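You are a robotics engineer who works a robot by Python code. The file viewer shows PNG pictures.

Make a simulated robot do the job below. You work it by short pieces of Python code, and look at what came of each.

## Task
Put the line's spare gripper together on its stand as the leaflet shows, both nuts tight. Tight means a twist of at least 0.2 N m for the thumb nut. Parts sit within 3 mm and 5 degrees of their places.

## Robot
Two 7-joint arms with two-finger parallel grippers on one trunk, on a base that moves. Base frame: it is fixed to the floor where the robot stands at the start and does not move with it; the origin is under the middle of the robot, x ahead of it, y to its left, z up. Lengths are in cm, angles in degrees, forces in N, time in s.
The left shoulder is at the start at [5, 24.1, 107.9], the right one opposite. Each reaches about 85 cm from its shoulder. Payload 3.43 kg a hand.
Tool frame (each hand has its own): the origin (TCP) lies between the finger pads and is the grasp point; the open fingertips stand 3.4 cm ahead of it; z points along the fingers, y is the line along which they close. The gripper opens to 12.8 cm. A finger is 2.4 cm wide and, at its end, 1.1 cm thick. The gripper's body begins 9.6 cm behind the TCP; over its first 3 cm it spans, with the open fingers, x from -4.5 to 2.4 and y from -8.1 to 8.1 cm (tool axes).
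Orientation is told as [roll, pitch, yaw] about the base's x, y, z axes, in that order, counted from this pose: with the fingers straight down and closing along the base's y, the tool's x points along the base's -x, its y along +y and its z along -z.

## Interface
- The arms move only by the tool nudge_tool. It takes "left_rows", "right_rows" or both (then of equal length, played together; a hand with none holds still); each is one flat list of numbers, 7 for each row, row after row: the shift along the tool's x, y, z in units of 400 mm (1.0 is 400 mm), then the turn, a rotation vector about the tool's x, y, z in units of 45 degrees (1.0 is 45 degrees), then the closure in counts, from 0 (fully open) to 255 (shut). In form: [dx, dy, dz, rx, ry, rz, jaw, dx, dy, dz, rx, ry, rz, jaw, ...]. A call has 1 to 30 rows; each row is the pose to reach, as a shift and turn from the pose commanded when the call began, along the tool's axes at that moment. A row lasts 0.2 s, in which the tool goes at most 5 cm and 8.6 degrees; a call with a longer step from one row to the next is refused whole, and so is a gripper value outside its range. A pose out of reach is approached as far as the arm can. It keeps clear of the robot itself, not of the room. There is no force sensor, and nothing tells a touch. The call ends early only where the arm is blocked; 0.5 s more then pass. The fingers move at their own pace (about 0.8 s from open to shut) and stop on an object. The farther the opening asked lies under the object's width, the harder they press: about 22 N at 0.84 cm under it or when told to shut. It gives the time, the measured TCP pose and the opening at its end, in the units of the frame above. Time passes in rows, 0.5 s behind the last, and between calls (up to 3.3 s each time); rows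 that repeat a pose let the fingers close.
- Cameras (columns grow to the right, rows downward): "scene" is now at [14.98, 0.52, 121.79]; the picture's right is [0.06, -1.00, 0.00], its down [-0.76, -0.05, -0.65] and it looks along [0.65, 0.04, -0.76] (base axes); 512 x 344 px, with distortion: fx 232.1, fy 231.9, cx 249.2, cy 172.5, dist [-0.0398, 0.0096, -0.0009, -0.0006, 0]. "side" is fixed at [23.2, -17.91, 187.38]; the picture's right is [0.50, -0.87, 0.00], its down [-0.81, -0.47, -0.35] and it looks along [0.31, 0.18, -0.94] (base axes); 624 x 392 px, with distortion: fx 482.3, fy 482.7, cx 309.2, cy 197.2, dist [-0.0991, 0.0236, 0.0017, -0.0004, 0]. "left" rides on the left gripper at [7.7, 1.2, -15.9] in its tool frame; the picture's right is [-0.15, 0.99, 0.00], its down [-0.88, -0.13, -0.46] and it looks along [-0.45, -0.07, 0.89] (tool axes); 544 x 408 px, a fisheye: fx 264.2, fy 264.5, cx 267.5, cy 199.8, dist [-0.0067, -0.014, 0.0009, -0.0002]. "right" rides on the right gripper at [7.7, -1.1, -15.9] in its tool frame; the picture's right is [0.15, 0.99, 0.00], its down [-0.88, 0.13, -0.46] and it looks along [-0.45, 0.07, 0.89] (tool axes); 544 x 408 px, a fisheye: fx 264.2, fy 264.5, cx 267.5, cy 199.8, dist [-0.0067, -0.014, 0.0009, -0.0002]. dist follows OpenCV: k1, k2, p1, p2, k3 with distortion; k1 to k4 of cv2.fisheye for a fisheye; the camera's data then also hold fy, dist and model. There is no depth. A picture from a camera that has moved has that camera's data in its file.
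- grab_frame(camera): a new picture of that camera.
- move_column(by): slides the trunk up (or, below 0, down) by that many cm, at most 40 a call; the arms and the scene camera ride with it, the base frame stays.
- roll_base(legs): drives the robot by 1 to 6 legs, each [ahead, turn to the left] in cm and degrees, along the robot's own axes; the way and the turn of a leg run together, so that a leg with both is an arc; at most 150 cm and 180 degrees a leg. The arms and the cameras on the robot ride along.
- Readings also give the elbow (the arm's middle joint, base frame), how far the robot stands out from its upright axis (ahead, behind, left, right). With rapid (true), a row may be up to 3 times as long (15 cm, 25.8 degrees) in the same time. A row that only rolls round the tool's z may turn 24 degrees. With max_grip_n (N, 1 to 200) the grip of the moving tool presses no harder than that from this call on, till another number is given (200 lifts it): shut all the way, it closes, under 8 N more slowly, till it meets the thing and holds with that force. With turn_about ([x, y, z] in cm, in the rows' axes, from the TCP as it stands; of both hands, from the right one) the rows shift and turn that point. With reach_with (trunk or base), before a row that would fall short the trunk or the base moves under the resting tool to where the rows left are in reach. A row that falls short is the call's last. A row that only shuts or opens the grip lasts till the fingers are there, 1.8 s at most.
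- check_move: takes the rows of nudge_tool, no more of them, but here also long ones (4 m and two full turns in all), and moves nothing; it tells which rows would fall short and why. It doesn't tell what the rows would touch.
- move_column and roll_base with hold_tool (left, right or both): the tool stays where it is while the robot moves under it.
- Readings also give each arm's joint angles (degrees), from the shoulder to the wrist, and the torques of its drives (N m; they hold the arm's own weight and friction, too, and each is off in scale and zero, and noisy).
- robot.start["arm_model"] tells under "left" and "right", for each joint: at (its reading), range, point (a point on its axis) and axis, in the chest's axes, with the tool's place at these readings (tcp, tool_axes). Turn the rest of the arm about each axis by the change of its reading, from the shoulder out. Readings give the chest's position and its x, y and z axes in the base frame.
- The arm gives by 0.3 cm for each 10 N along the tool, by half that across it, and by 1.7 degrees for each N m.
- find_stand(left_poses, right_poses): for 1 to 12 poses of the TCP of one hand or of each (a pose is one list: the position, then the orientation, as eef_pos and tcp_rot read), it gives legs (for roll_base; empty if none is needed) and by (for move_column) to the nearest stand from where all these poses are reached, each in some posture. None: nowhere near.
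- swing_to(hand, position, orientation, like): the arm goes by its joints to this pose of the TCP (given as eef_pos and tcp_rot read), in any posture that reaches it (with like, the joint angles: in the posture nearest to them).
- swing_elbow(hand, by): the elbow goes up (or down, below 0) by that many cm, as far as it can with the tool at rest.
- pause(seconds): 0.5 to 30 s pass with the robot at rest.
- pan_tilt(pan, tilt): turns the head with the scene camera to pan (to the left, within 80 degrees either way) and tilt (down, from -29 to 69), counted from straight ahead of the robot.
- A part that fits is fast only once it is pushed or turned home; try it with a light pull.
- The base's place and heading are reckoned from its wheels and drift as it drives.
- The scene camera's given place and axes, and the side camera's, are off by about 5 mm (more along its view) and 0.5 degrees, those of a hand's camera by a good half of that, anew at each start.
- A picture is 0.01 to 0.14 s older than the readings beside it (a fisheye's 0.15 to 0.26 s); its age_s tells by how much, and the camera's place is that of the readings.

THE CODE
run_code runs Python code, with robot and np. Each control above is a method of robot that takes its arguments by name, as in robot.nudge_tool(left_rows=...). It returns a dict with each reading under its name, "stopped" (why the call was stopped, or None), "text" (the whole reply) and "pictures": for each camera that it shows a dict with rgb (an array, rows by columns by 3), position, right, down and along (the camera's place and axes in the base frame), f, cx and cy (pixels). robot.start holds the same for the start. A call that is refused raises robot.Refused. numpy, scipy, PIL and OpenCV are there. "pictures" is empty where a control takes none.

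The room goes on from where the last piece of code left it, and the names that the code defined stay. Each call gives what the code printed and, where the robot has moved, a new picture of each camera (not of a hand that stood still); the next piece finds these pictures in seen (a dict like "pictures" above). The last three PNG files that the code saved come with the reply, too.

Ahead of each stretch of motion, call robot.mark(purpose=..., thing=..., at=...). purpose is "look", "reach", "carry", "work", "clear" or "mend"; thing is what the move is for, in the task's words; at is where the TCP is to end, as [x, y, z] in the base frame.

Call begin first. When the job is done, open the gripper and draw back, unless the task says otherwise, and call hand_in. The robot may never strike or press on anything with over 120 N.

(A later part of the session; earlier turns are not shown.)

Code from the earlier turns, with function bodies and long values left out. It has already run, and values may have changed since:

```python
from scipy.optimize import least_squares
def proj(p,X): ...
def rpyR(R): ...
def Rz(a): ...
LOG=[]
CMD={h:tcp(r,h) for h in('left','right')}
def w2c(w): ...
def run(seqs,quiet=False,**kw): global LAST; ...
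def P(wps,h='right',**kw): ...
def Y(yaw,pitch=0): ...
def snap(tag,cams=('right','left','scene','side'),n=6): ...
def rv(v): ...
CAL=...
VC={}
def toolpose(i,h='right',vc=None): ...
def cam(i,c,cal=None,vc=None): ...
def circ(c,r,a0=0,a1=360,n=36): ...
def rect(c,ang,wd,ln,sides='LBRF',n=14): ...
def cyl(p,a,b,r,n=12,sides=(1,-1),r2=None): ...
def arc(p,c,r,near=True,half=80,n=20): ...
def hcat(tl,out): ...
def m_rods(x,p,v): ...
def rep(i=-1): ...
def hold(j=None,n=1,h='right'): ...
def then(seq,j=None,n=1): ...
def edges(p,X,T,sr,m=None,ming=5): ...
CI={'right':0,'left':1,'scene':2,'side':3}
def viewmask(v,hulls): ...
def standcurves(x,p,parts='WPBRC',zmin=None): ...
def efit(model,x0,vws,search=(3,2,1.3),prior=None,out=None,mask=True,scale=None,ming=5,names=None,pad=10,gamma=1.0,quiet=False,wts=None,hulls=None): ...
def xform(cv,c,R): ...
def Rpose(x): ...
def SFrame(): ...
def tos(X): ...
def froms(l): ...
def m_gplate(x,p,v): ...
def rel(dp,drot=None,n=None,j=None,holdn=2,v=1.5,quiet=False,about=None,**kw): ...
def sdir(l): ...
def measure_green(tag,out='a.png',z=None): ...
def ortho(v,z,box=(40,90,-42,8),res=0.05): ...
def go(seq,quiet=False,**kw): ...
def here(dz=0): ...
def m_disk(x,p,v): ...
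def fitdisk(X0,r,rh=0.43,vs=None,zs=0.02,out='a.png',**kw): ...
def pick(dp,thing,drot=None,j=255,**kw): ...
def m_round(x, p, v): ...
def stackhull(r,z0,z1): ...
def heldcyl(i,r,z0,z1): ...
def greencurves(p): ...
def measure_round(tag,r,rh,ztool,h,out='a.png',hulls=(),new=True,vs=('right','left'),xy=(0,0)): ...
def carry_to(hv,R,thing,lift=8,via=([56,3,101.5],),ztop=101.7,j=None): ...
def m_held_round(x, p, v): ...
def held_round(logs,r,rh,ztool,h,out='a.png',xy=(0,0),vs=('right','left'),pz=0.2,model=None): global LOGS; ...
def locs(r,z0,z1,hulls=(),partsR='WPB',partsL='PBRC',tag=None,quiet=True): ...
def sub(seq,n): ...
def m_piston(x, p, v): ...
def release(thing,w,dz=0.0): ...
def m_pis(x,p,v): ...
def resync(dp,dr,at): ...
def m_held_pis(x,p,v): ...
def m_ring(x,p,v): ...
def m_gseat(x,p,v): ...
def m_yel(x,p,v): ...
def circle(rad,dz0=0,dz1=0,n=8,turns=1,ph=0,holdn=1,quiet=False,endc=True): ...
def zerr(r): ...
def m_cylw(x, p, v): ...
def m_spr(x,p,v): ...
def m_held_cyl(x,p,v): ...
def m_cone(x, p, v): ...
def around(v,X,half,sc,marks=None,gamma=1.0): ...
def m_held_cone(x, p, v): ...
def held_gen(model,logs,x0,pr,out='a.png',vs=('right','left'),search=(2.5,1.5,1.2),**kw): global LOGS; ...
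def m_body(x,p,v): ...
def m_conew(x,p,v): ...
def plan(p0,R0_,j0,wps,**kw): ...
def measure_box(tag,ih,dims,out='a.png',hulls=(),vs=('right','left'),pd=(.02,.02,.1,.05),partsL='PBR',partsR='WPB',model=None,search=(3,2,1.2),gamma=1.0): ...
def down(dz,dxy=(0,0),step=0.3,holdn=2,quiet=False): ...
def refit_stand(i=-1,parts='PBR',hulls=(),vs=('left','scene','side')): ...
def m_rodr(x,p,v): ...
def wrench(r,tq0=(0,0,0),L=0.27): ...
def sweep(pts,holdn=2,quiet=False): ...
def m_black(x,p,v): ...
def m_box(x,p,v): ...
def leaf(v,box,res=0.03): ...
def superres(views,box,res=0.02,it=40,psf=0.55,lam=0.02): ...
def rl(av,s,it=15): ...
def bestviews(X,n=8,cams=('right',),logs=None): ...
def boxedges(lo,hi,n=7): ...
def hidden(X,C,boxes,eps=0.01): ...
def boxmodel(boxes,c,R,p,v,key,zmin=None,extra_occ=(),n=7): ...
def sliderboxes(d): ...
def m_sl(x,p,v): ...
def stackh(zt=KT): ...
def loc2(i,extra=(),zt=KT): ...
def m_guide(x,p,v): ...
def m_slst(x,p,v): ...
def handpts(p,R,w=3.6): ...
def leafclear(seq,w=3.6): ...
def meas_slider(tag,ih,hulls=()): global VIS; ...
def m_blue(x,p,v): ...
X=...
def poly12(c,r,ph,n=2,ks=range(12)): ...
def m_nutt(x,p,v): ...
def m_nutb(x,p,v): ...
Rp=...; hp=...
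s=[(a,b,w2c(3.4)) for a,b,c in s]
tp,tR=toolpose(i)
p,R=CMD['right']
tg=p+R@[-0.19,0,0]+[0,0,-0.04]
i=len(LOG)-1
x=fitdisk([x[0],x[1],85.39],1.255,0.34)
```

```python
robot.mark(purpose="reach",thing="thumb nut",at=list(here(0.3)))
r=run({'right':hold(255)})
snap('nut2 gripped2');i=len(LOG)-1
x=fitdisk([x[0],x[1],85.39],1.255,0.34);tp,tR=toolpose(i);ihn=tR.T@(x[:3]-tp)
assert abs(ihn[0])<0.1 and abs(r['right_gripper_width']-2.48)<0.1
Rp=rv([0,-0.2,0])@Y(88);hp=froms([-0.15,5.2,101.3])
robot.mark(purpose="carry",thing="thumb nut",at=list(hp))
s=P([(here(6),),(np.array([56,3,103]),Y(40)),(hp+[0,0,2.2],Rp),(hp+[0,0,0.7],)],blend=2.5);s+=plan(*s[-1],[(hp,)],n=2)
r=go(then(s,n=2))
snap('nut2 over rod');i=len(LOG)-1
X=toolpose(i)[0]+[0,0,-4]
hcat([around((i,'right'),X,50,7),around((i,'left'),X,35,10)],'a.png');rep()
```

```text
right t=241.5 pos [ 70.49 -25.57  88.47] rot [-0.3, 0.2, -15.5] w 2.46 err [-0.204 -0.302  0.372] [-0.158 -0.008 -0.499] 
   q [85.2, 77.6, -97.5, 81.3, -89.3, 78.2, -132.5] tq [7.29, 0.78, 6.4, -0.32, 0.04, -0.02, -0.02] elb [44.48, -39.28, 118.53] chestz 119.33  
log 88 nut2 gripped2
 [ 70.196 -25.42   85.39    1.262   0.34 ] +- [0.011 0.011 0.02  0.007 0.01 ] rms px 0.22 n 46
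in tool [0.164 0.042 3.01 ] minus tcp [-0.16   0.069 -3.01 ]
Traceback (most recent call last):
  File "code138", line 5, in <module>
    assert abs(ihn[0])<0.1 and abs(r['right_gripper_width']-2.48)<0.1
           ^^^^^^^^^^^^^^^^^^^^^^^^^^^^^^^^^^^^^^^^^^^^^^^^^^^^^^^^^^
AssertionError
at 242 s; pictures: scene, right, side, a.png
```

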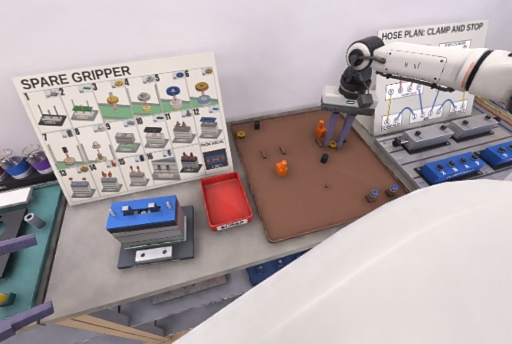

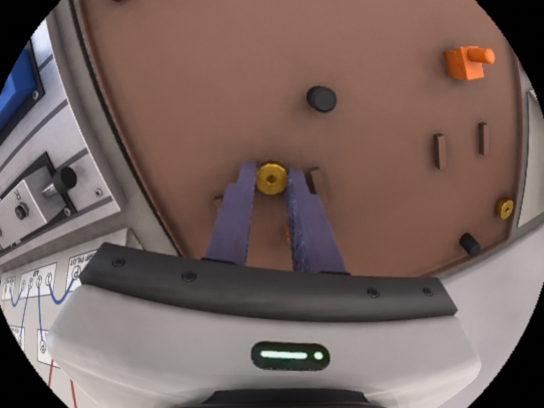

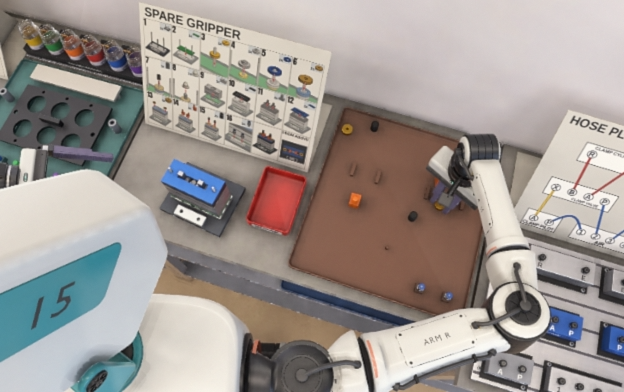

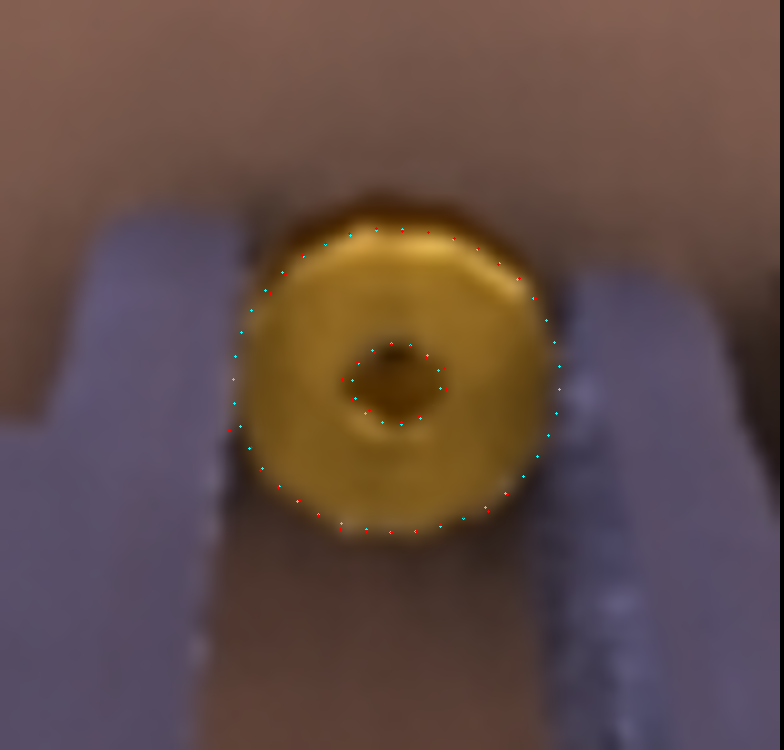

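```python
Rp=rv([0,-0.2,0])@Y(88);hp=froms([-0.15,5.2,101.3])-Rp@[ihn[0],0.02,0]
robot.mark(purpose="carry",thing="thumb nut",at=list(hp))
s=P([(here(6),),(np.array([56,3,103]),Y(40)),(hp+[0,0,2.2],Rp),(hp+[0,0,0.7],)],blend=2.5);s+=plan(*s[-1],[(hp,)],n=2)
r=go(then(s,n=2))
snap('nut2 over rod');i=len(LOG)-1
X=toolpose(i)[0]+[0,0,-4]
hcat([around((i,'right'),X,50,7),around((i,'left'),X,35,10)],'a.png');rep()
```

```text
right t=246.6 pos [ 44.31  27.65 101.58] rot [-0.5, -0.1, 87.4] w 2.46 err [-0.091  0.048  0.28 ] [ 0.081 -0.304 -0.6  ] 
   q [99.0, 2.8, -90.9, 78.3, -81.4, 91.4, -163.5] tq [11.91, 0.24, 6.58, -1.08, 0.02, 0.12, -0.01] elb [49.79, -2.02, 124.04] chestz 119.2  
log 89 nut2 over rod
tool [ 44.409  27.649 101.532] [-0.431 -0.101 87.406] minus cmd [0.008 0.047 0.232] [ 0.085 -0.235 -0.594]
at 247 s; pictures: scene, right, side, a.png
```

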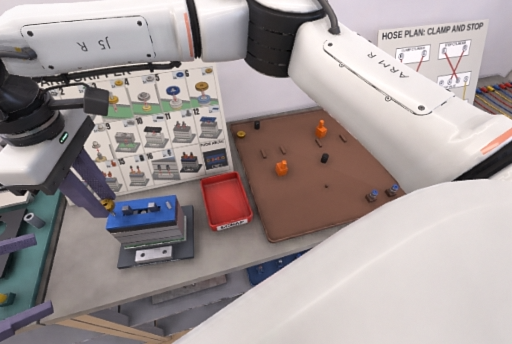

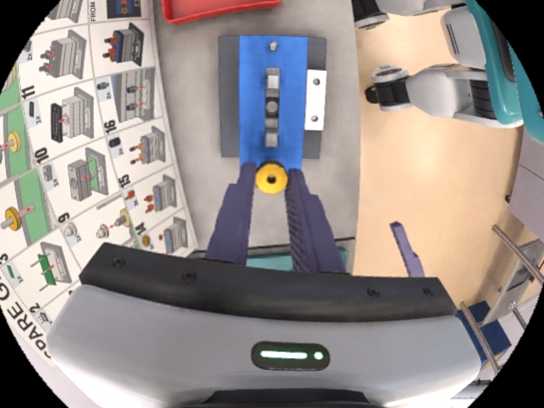

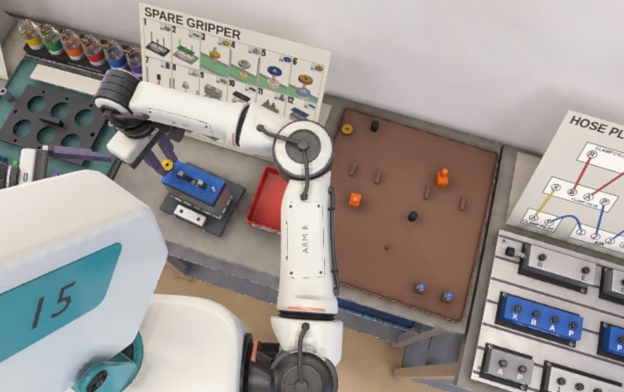

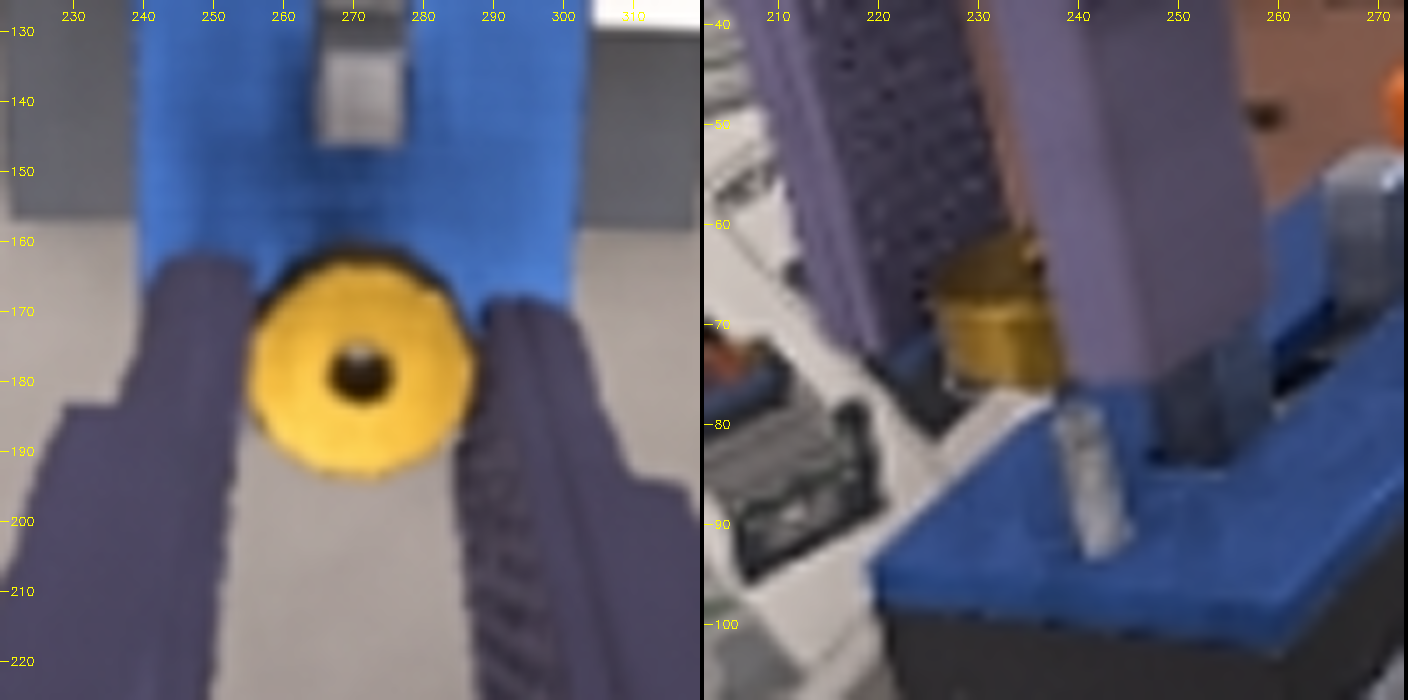

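```python
BT=94.97;BP=np.array([0.0,-0.04,-0.18])
def bluecv(p,slot=True):
    cv=rect([0,0,0],0,5.56,12.36,'LBRF',n=20)
    v=tos(p['position'])
    if v[2]<112: cv=rect([0,0,0],0,5.56,12.36,'BR',n=20)+rect([0,0,-0.54],0,5.56,12.36,'LF',n=20)
    return xform(cv,froms([BP[0],BP[1],BT]),SFrame()[1]@Rz(BP[2]))
def postsh(): return [[froms([a*.55,s*2.35+b*.7,z]) for a in(1,-1) for b in(1,-1) for z in(BT,96.8)] for s in(1,-1)]
def rodsh(): return [[froms([a*.33,s*5.18+b*.33,z]) for a in(1,-1) for b in(1,-1) for z in(BT,96.7)] for s in(1,-1)]
def loc3(i,extra=(),quiet=False,cams=('right','left')):
    # base plate and port block outside the stack's hull, the blue plate's rim outside the things on it
    for c in cams:
        v=(i,c);VC[v]=np.zeros(6);small=postsh()+rodsh()+list(extra)
        m1=viewmask(v,stackh(BT)+small);m2=viewmask(v,small)
        for sr in(3,2,1.2):
            p=cam(*v);ob=[]
            for cv,m in((standcurves(CAL['stand'],p,'PB'),m1),(bluecv(p),m2)):
                X=np.vstack([a[0] for a in cv]);ob.append((X,*edges(p,X,np.vstack([a[1] for a in cv]),sr,m)))
            X,o,nn,ok,w,con=[np.concatenate([b[k] for b in ob]) for k in range(6)]
            def f(e):
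                q=cam(*v,None,{v:e});return np.r_[((((proj(q,X)-o)*nn).sum(1)-CAL['bias'][CI[c]]*con)*w/0.4)[ok],e/[.12,.12,.12,.1,.1,.1]]
            s=least_squares(f,VC[v],loss='soft_l1' if sr>2 else 'cauchy',x_scale=0.1);VC[v]=s.x
        if not quiet: print('loc',v,s.x,'n',int(ok.sum()),'rms %.2f'%(np.median(np.abs(s.fun))*0.4*1.48))
def m_nut(x,p,v):
    c=froms(x[:3])
    if v[1]=='right': return [circ(c,x[3],n=36),circ(c,0.34,n=12)]
    return cyl(p,c-[0,0,0.1],c-[0,0,x[4]-0.1],x[3],n=6)+[arc(p,c,x[3],False,70,14),arc(p,c,x[3],True,70,14),arc(p,c-[0,0,x[4]],x[3],True,70,14)]
def meas_nut(tag,ih=None,c0=None,cams=('right','left'),extra=(),out='a.png',quiet=True):
    if tag: snap(tag)
    i=len(LOG)-1;tp,tR=toolpose(i);c=tp+tR@ih if c0 is None else froms(c0)
    hn=[[q for z in(0,-1.3) for q in circ(c+[0,0,z],1.35,n=16)[0]]]
    loc3(i,hn+list(extra),quiet=quiet,cams=cams);tp,tR=toolpose(i);c=tos(tp+tR@ih) if c0 is None else np.array(c0,float)
    X=efit(m_nut,[*c,1.26,0.95],[(i,k) for k in cams],prior=[.2,.2,.2,.01,.03],out=out,quiet=True,search=(2.5,1.5,1.2),pad=14,hulls=list(extra))
    print('nut top',X,'pred',c,'in tool',tR.T@(froms(X[:3])-tp),'tool',tos(tp),rpyR(tR),'cmd',tos(LOG[i]['cmd'][0]));return X
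X=meas_nut(None,ihn,quiet=False)
i=len(LOG)-1
mk_=[froms([0,s*5.18,96.64]) for s in(1,-1)]
hcat([around((i,'right'),mk_[1],15,16,marks=mk_),around((i,'left'),mk_[0],15,16,marks=mk_),around((i,'left'),mk_[1],15,16,marks=mk_)],'b.png')
```

```text
loc (89, 'right') [ 0.143 -0.283  0.067  0.603  0.17   0.182] n 117 rms 0.32
loc (89, 'left') [-0.01  -0.02  -0.114 -0.029  0.016  0.053] n 79 rms 0.18
nut top [-0.011  5.    98.528  1.228  1.015] pred [-0.025  4.991 98.586] in tool [0.153 0.029 3.068] tool [  0.02    5.113 101.598] [-0.235 -0.696 87.588] cmd [ -0.111   5.36  101.3  ]
at 247 s; pictures: a.png, b.png
```

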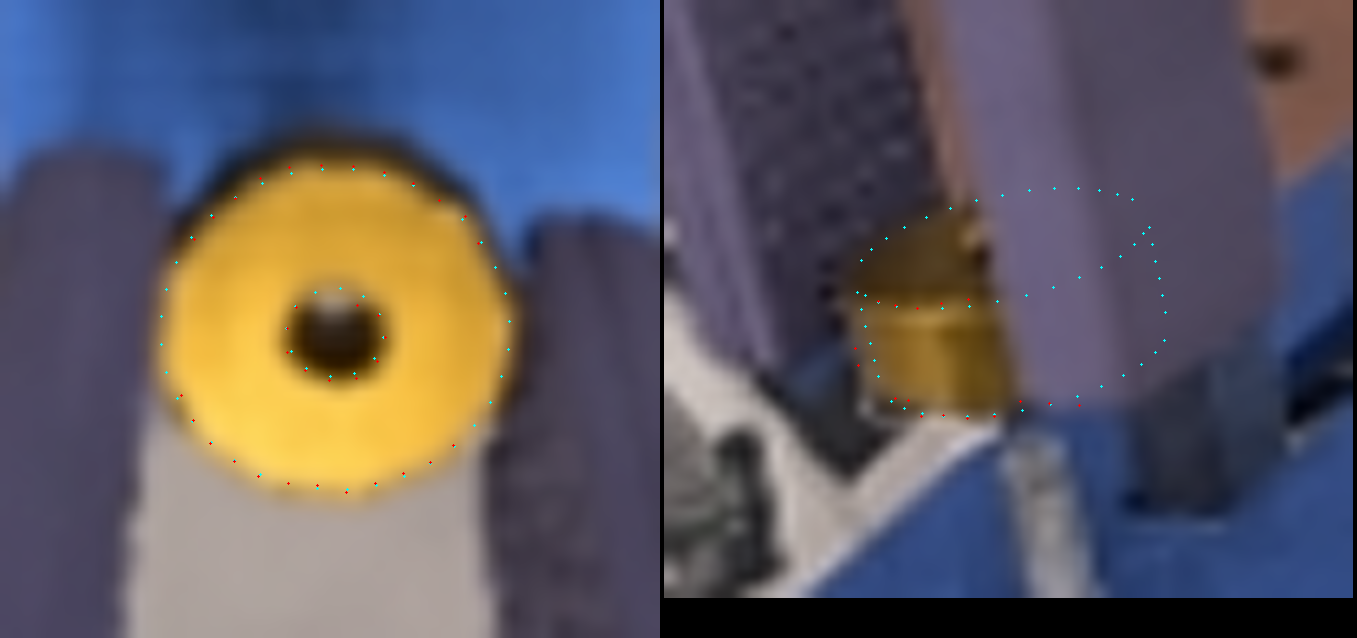

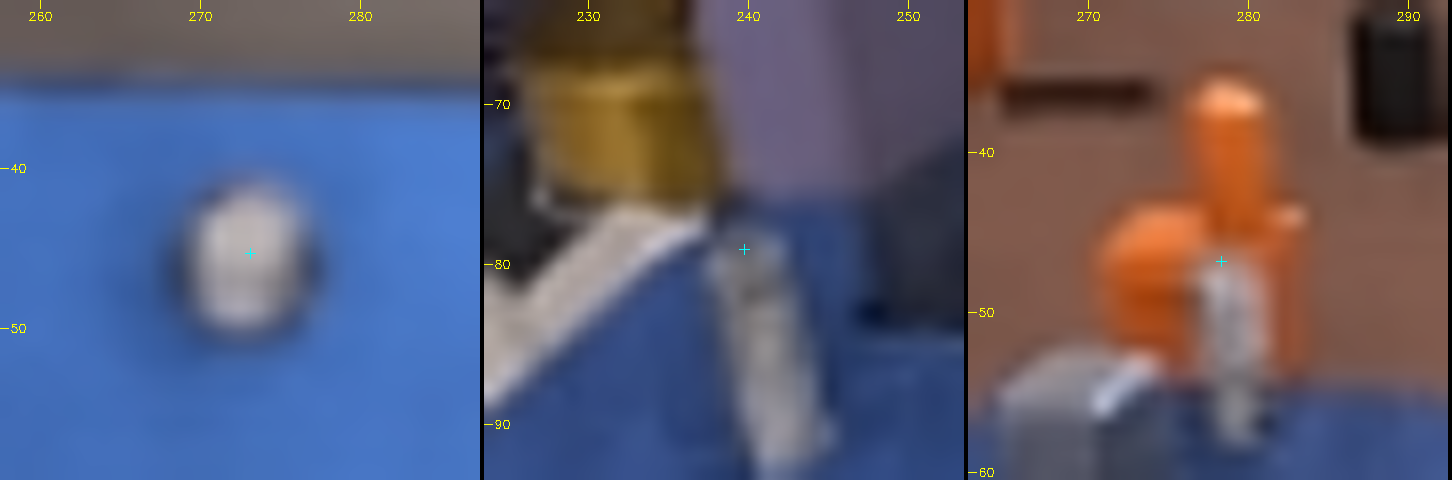

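```python
def m_nut(x,p,v):
    c=froms(x[:3])
    if v[1]=='right': return [circ(c,x[3],n=36),circ(c,0.34,n=12)]
    return cyl(p,c-[0,0,0.1],c-[0,0,x[4]-0.1],x[3],n=6)+[arc(p,c,x[3],False,70,14),arc(p,c,x[3],True,70,14),arc(p,c-[0,0,x[4]],x[3],True,70,14)]
ihn=np.array([0.155,0.03,3.05])
r=rel(sdir([0.0,0.15,-0.62]),n=2)
X=meas_nut('nut2 at tip',ihn,quiet=False)
i=len(LOG)-1
hcat([around((i,'right'),froms([0,-1,95]),90,5,marks=mk_),around((i,'left'),mk_[0],22,16,marks=mk_)],'b.png')
```

```text
right t=247.5 pos [ 44.52  27.68 100.92] rot [-0.5, -0.1, 87.4] w 2.46 err [ 0.132 -0.071  0.24 ] [ 0.081 -0.304 -0.6  ] 
   q [98.5, 2.6, -91.2, 78.2, -81.9, 90.9, -163.4] tq [11.37, 0.93, 6.35, -0.75, -0.07, -0.04, 0.03] elb [49.52, -1.86, 123.66] chestz 119.2  
log 90 nut2 at tip
loc (90, 'right') [ 0.033 -0.166  0.117  0.219  0.214  0.111] n 115 rms 0.33
loc (90, 'left') [-0.008 -0.002 -0.123 -0.032  0.011  0.022] n 81 rms 0.19
nut top [-0.009  5.145 97.969  1.222  0.972] pred [-0.011  5.153 97.959] in tool [0.163 0.027 3.04 ] tool [  0.025   5.287 101.01 ] [-0.217 -0.331 87.537] cmd [ -0.111   5.51  100.68 ]
at 248 s; pictures: scene, right, side, a.png, b.png
```

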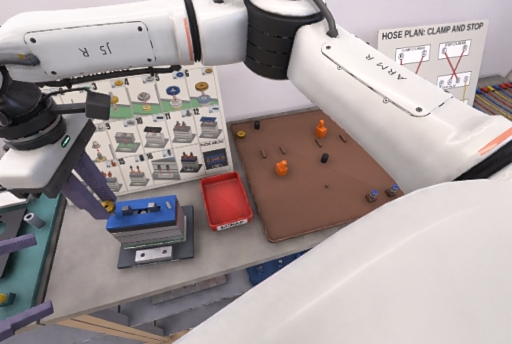

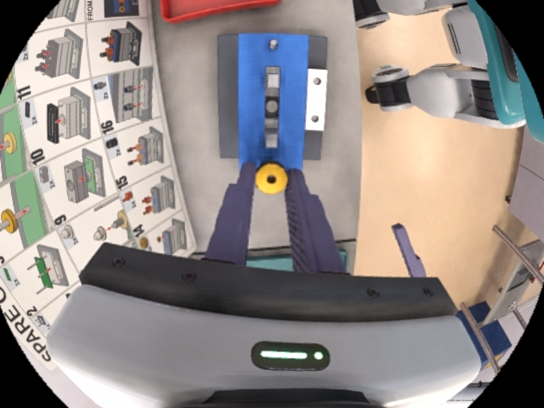

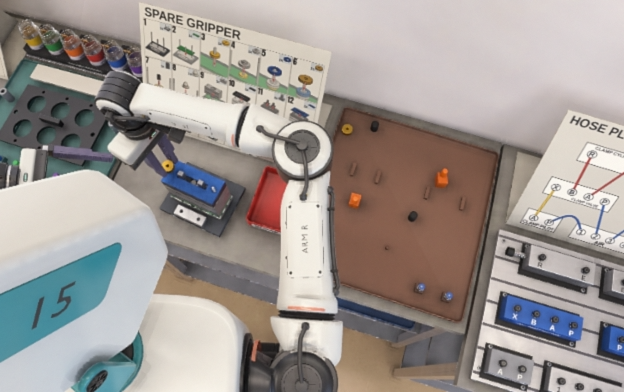

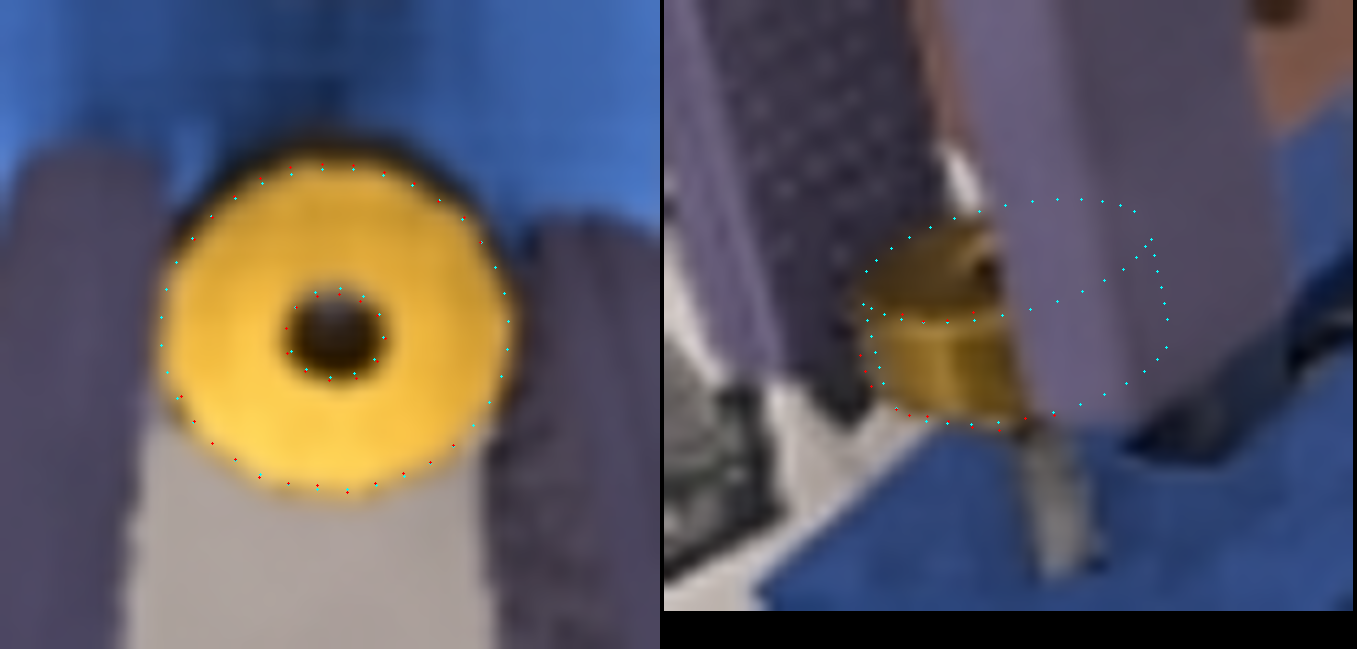

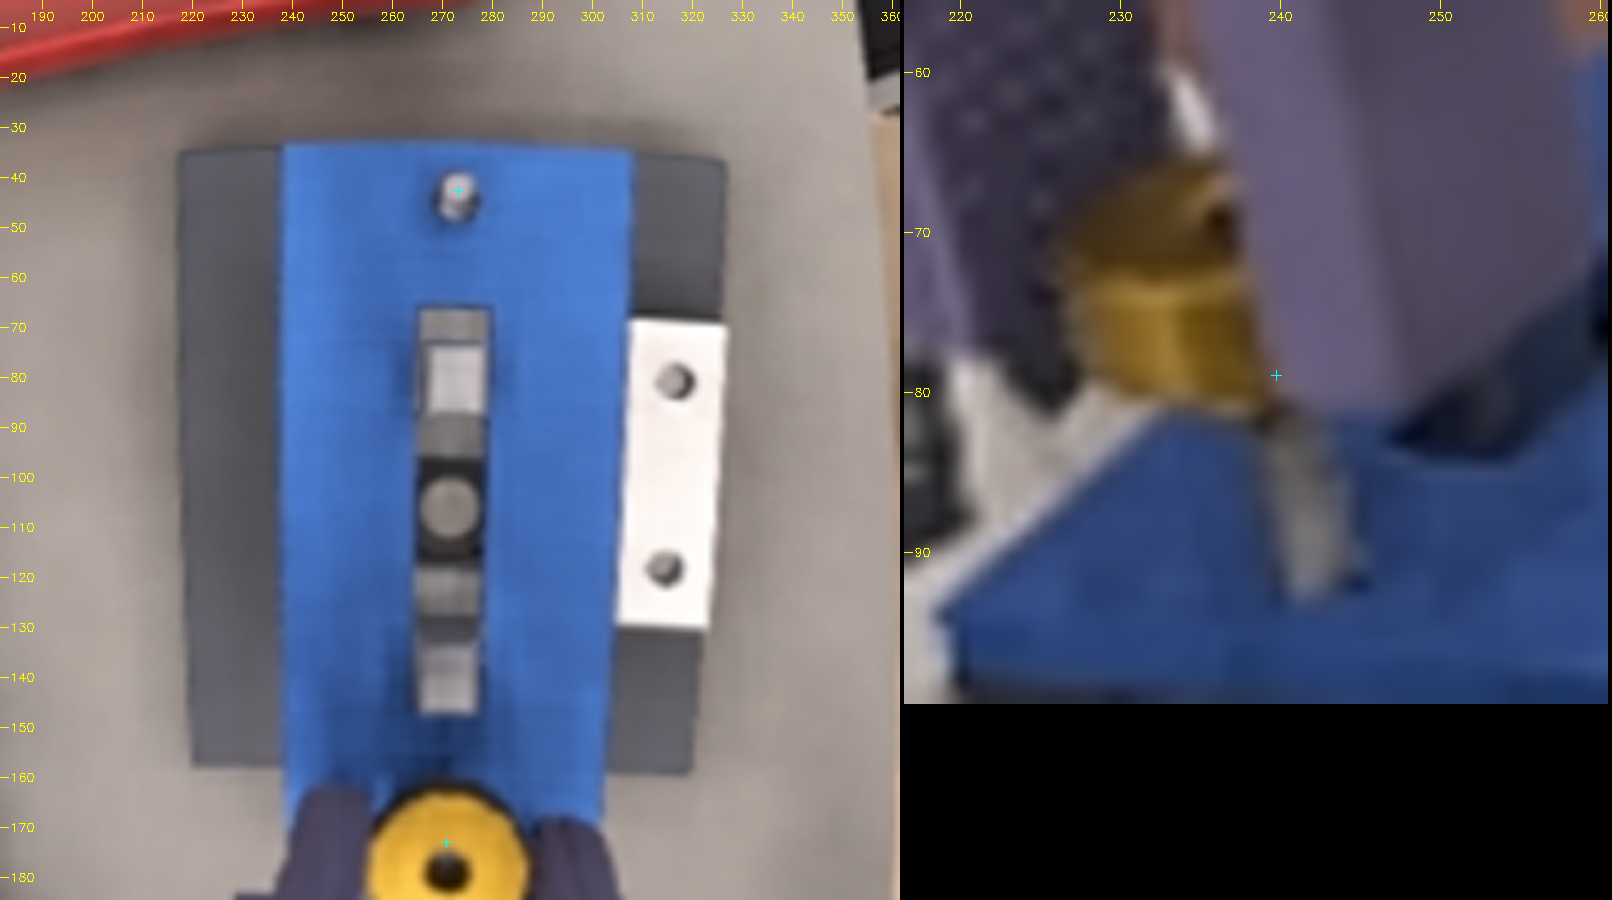

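```python
resync(sdir([0.0,0.02,0]),[0,0,0],here(0))
r=down(0.55,step=0.18);print(zerr(r))
X=meas_nut('nut2 on tip',ihn)
```

```text
right t=248.6 pos [ 44.53  27.65 100.44] rot [-0.5, -0.1, 87.4] w 2.46 err [ 0.143 -0.121  0.31 ] [ 0.081 -0.304 -0.6  ] 
   q [98.0, 2.7, -91.6, 78.4, -82.3, 90.4, -163.4] tq [11.82, 0.62, 6.58, -0.82, 0.01, 0.06, 0.01] elb [49.91, -1.98, 123.42] chestz 119.2  
0.3099103101618965
log 91 nut2 on tip
nut top [ 0.025  5.107 97.421  1.225  0.974] pred [ 0.02   5.13  97.394] in tool [0.177 0.021 3.022] tool [  0.049   5.257 100.445] [-0.318 -0.49  87.626] cmd [ -0.111   5.53  100.13 ]
at 249 s; pictures: scene, right, side, a.png
```

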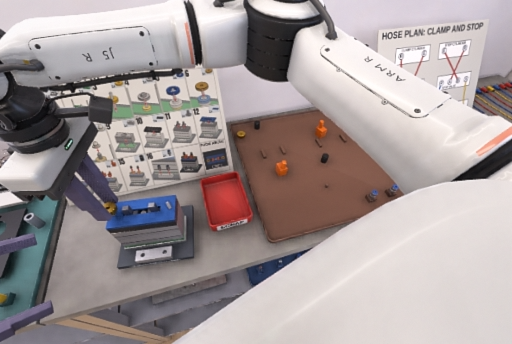

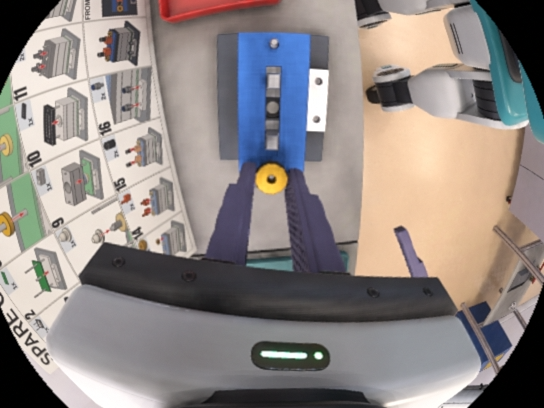

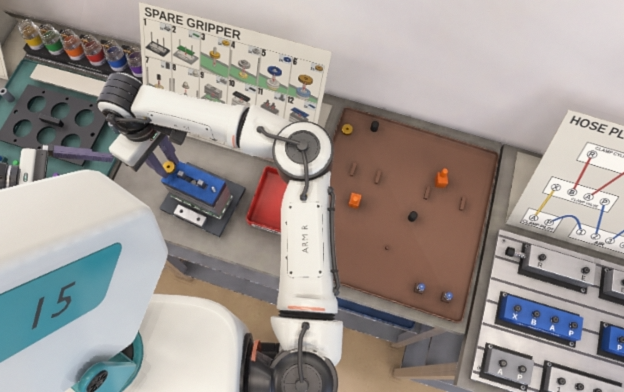

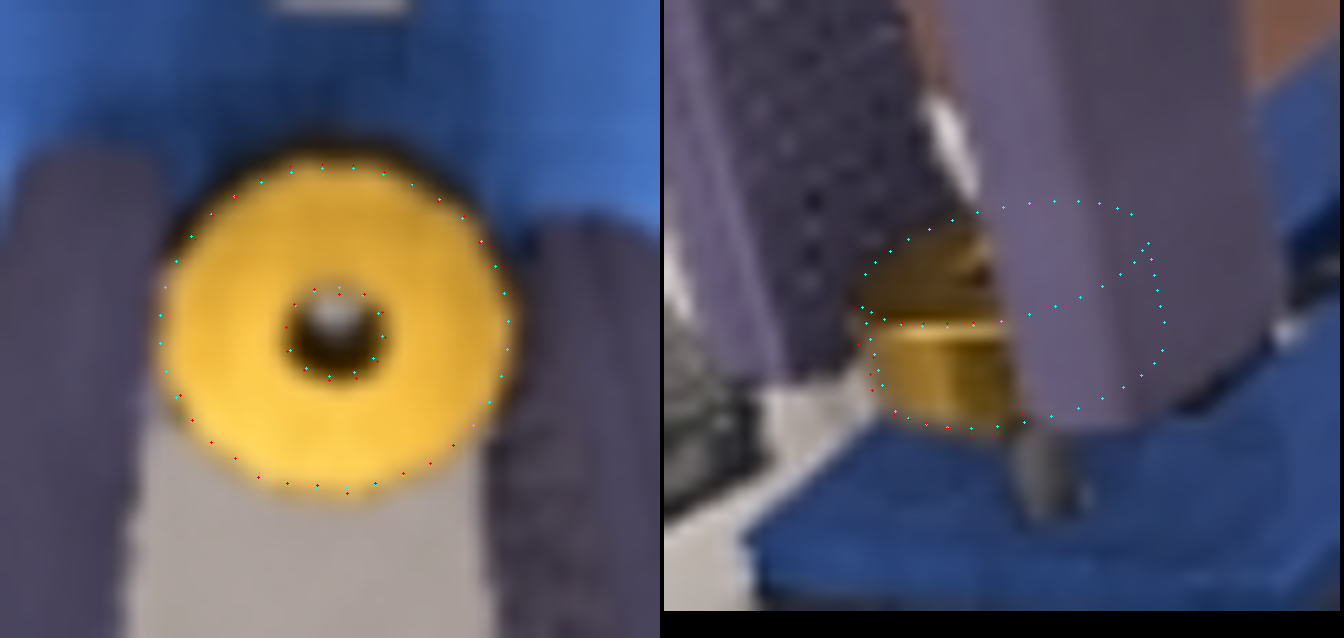

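```python
resync(sdir([-0.02,0.05,0]),[0,0,0],here(0))
r=down(0.35,step=0.12);print(zerr(r))
X=meas_nut('nut2 on thread',ihn)
```

```text
right t=249.7 pos [ 44.41  27.66 100.12] rot [-0.5, -0.1, 87.4] w 2.46 err [ 0.048 -0.159  0.34 ] [ 0.081 -0.304 -0.6  ] 
   q [97.8, 2.7, -91.8, 78.4, -82.5, 90.2, -163.4] tq [11.81, 0.51, 6.46, -0.99, 0.01, 0.06, 0.01] elb [49.7, -1.79, 123.48] chestz 119.2  
0.33991031016189766
log 92 nut2 on thread
nut top [ 0.035  5.135 97.195  1.229  0.969] pred [ 0.023  5.143 97.199] in tool [0.162 0.018 3.054] tool [  0.051   5.272 100.25 ] [-0.35  -0.451 87.674] cmd [-0.131  5.58  99.78 ]
at 250 s; pictures: scene, side, a.png
```

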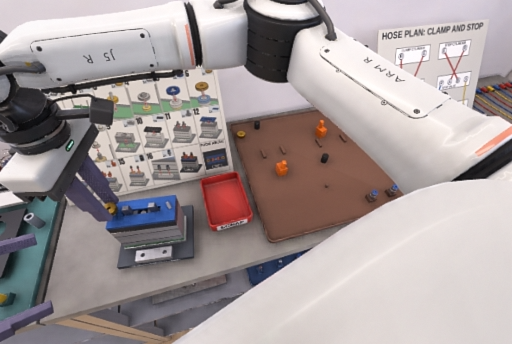

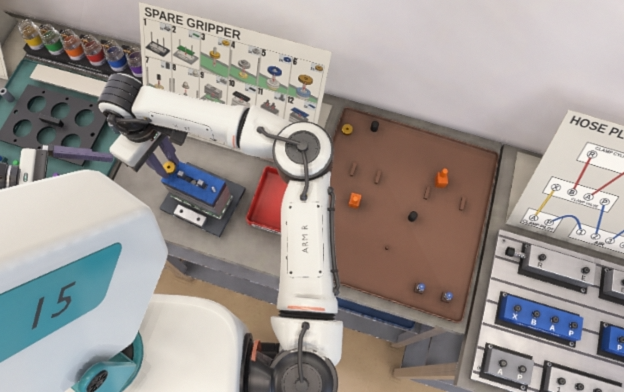

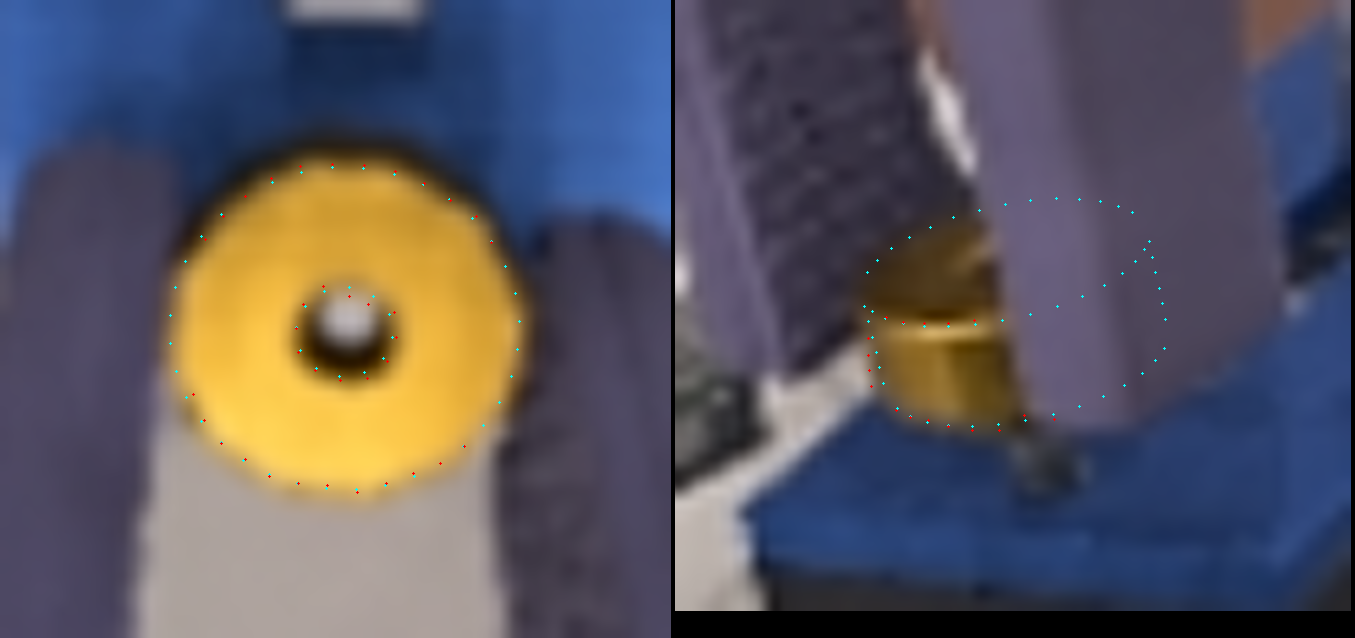

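```python
r=down(0.3,step=0.1);print(zerr(r))
X=meas_nut('nut2 on thread2',ihn)
```

```text
right t=250.8 pos [ 44.53  27.66 100.02] rot [-0.3, -0.1, 87.4] w 2.46 err [ 0.168 -0.159  0.54 ] [ 0.089 -0.104 -0.6  ] 
   q [97.5, 2.9, -91.9, 78.8, -82.7, 89.9, -163.3] tq [12.03, 0.62, 5.81, -0.75, -0.06, 0.64, 0.0] elb [49.89, -1.89, 123.38] chestz 119.2  
0.5399103101618863
log 93 nut2 on thread2
nut top [ 0.01   5.075 97.016  1.225  1.074] pred [ 0.004  5.125 96.94 ] in tool [0.203 0.017 2.973] tool [ 0.036  5.25  99.991] [-0.26  -0.491 87.581] cmd [-0.131  5.58  99.48 ]
at 251 s; pictures: scene, side, a.png
```

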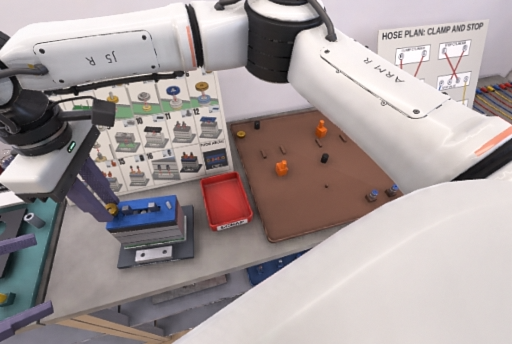

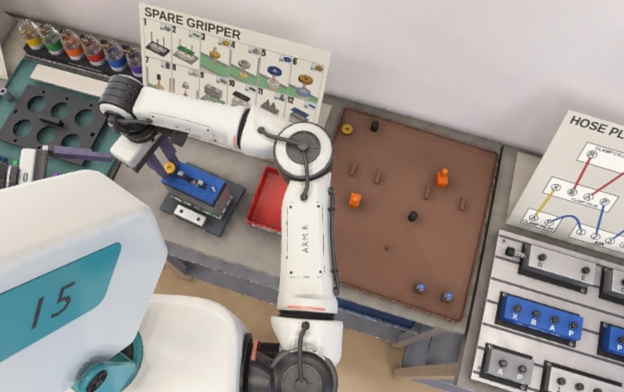

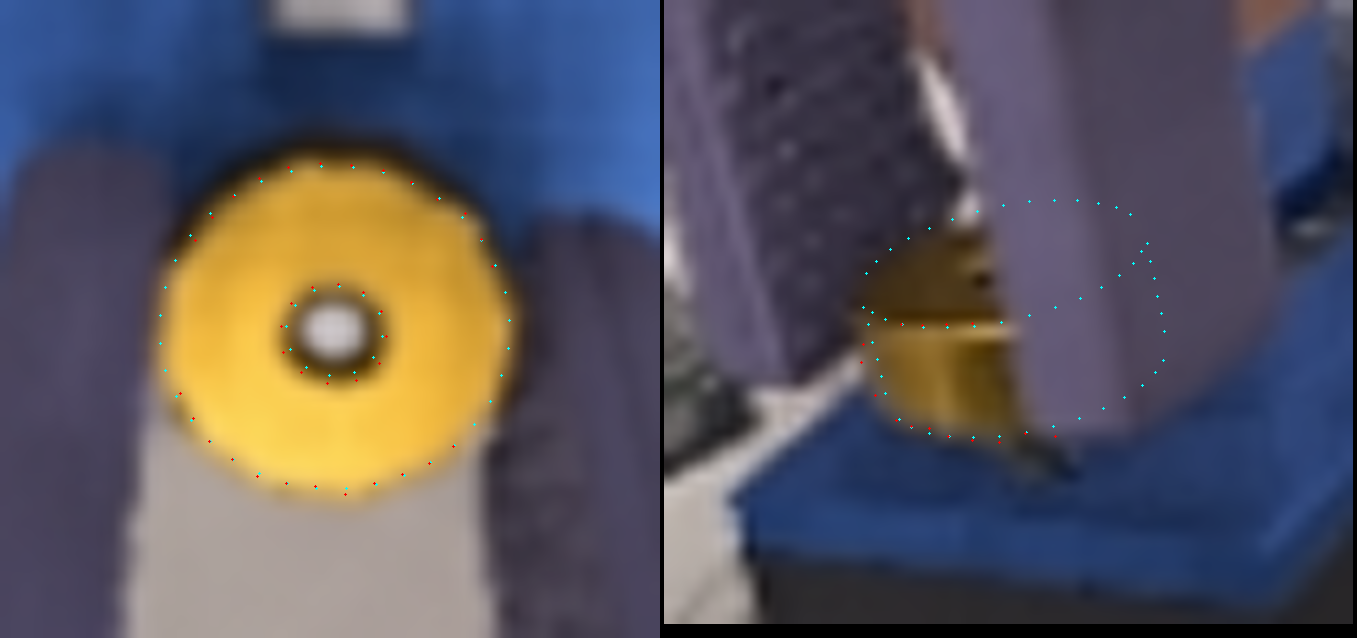

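```python
robot.mark(purpose="work",thing="thumb nut",at=list(here(0.3)))
p,R=CMD['right'];e=np.array([0.17,0.02,0]);c=p+R@e
s=[]
for k in range(1,6):
    Rk=R@Rz(7*k);s.append((c-Rk@e+sdir([0,0.01*k,-0.008*k]),Rk,255))
r=run({'right':then(s,n=2)});print(zerr(r))
X=meas_nut('nut2 first turn',ihn)
```

```text
right t=252.3 pos [44.57 27.72 99.79] rot [-0.4, -0.3, 52.5] w 2.46 err [ 0.119 -0.104  0.35 ] [-0.002 -0.3   -0.501] 
   q [98.2, 2.6, -93.0, 78.4, -81.9, 89.3, -128.6] tq [11.69, 0.15, 6.55, -0.62, 0.09, -0.06, -0.01] elb [49.59, -2.02, 123.74] chestz 119.2  
0.3495879117361369
log 94 nut2 first turn
nut top [ 0.025  5.19  96.353  1.261  0.785] pred [-0.03   5.087 96.611] in tool [0.046 0.058 3.309] tool [ 0.065  5.149 99.663] [-0.018 -0.844 52.572] cmd [-0.043  5.577 99.44 ]
at 252 s; pictures: scene, right, side, a.png
```

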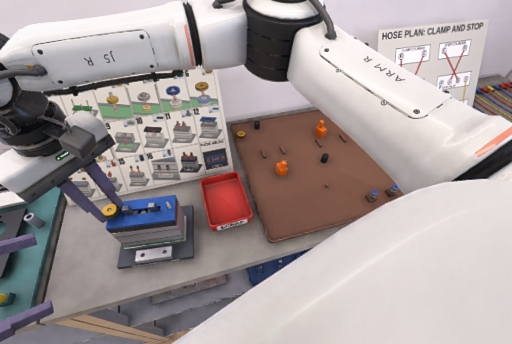

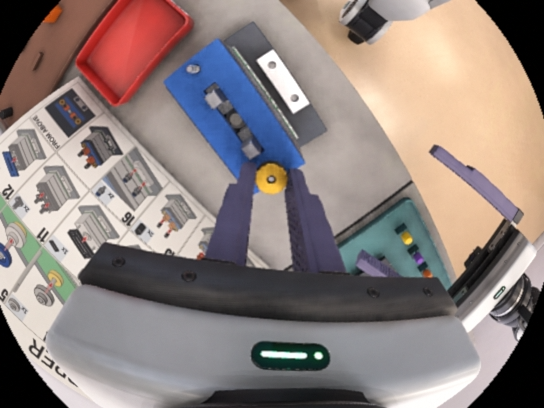

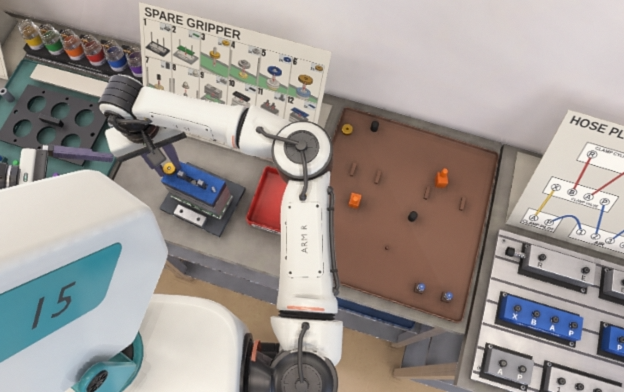

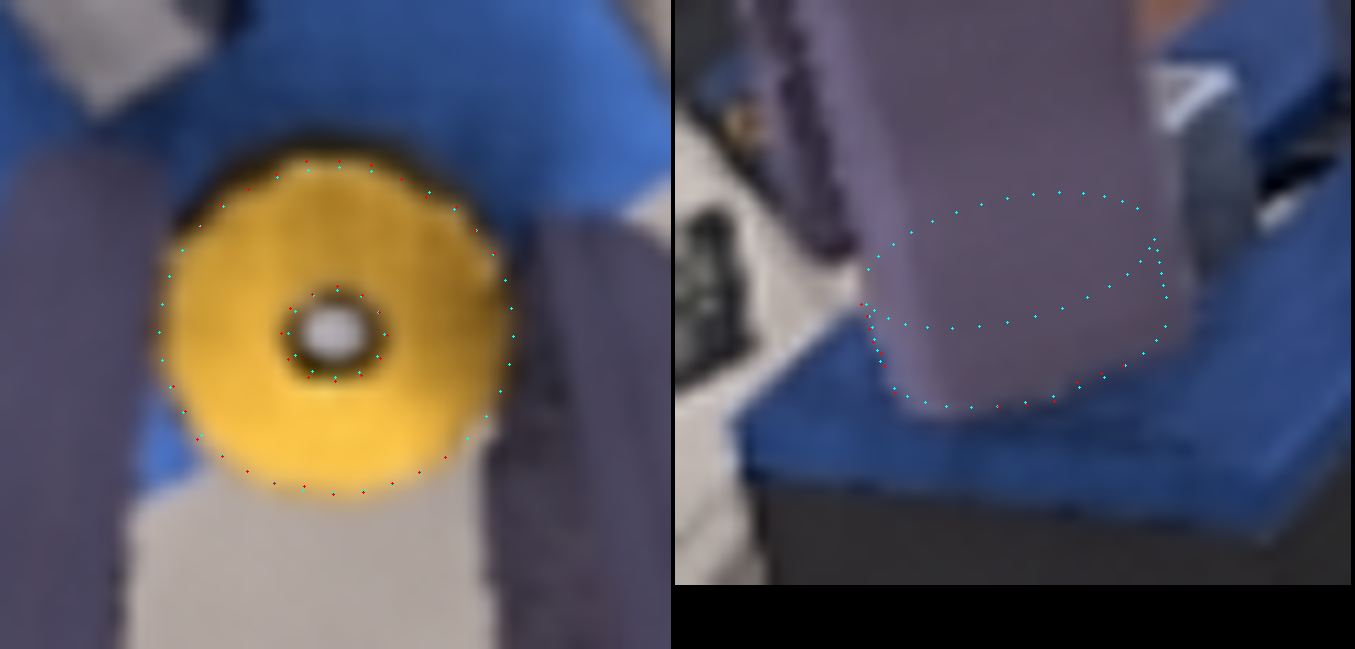

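```python
r=down(0.3,step=0.1);print(zerr(r))
X=meas_nut('nut2 push',ihn,cams=('right',))
```

```text
right t=253.4 pos [44.56 27.72 99.79] rot [-0.5, -0.4, 52.5] w 2.46 err [ 0.109 -0.104  0.65 ] [ 0.017 -0.44  -0.502] 
   q [98.1, 2.6, -93.0, 78.3, -82.0, 89.3, -128.7] tq [9.88, -0.37, 4.79, -0.35, 0.17, -0.27, 0.01] elb [49.67, -2.0, 123.49] chestz 119.21  
0.6495879117361341
log 95 nut2 push
nut top [-0.035  5.089 96.666  1.245  0.95 ] pred [-0.032  5.096 96.634] in tool [0.162 0.027 3.017] tool [ 0.059  5.158 99.686] [-0.073 -0.9   52.59 ] cmd [-0.043  5.577 99.14 ]
at 253 s; pictures: scene, side, a.png
```

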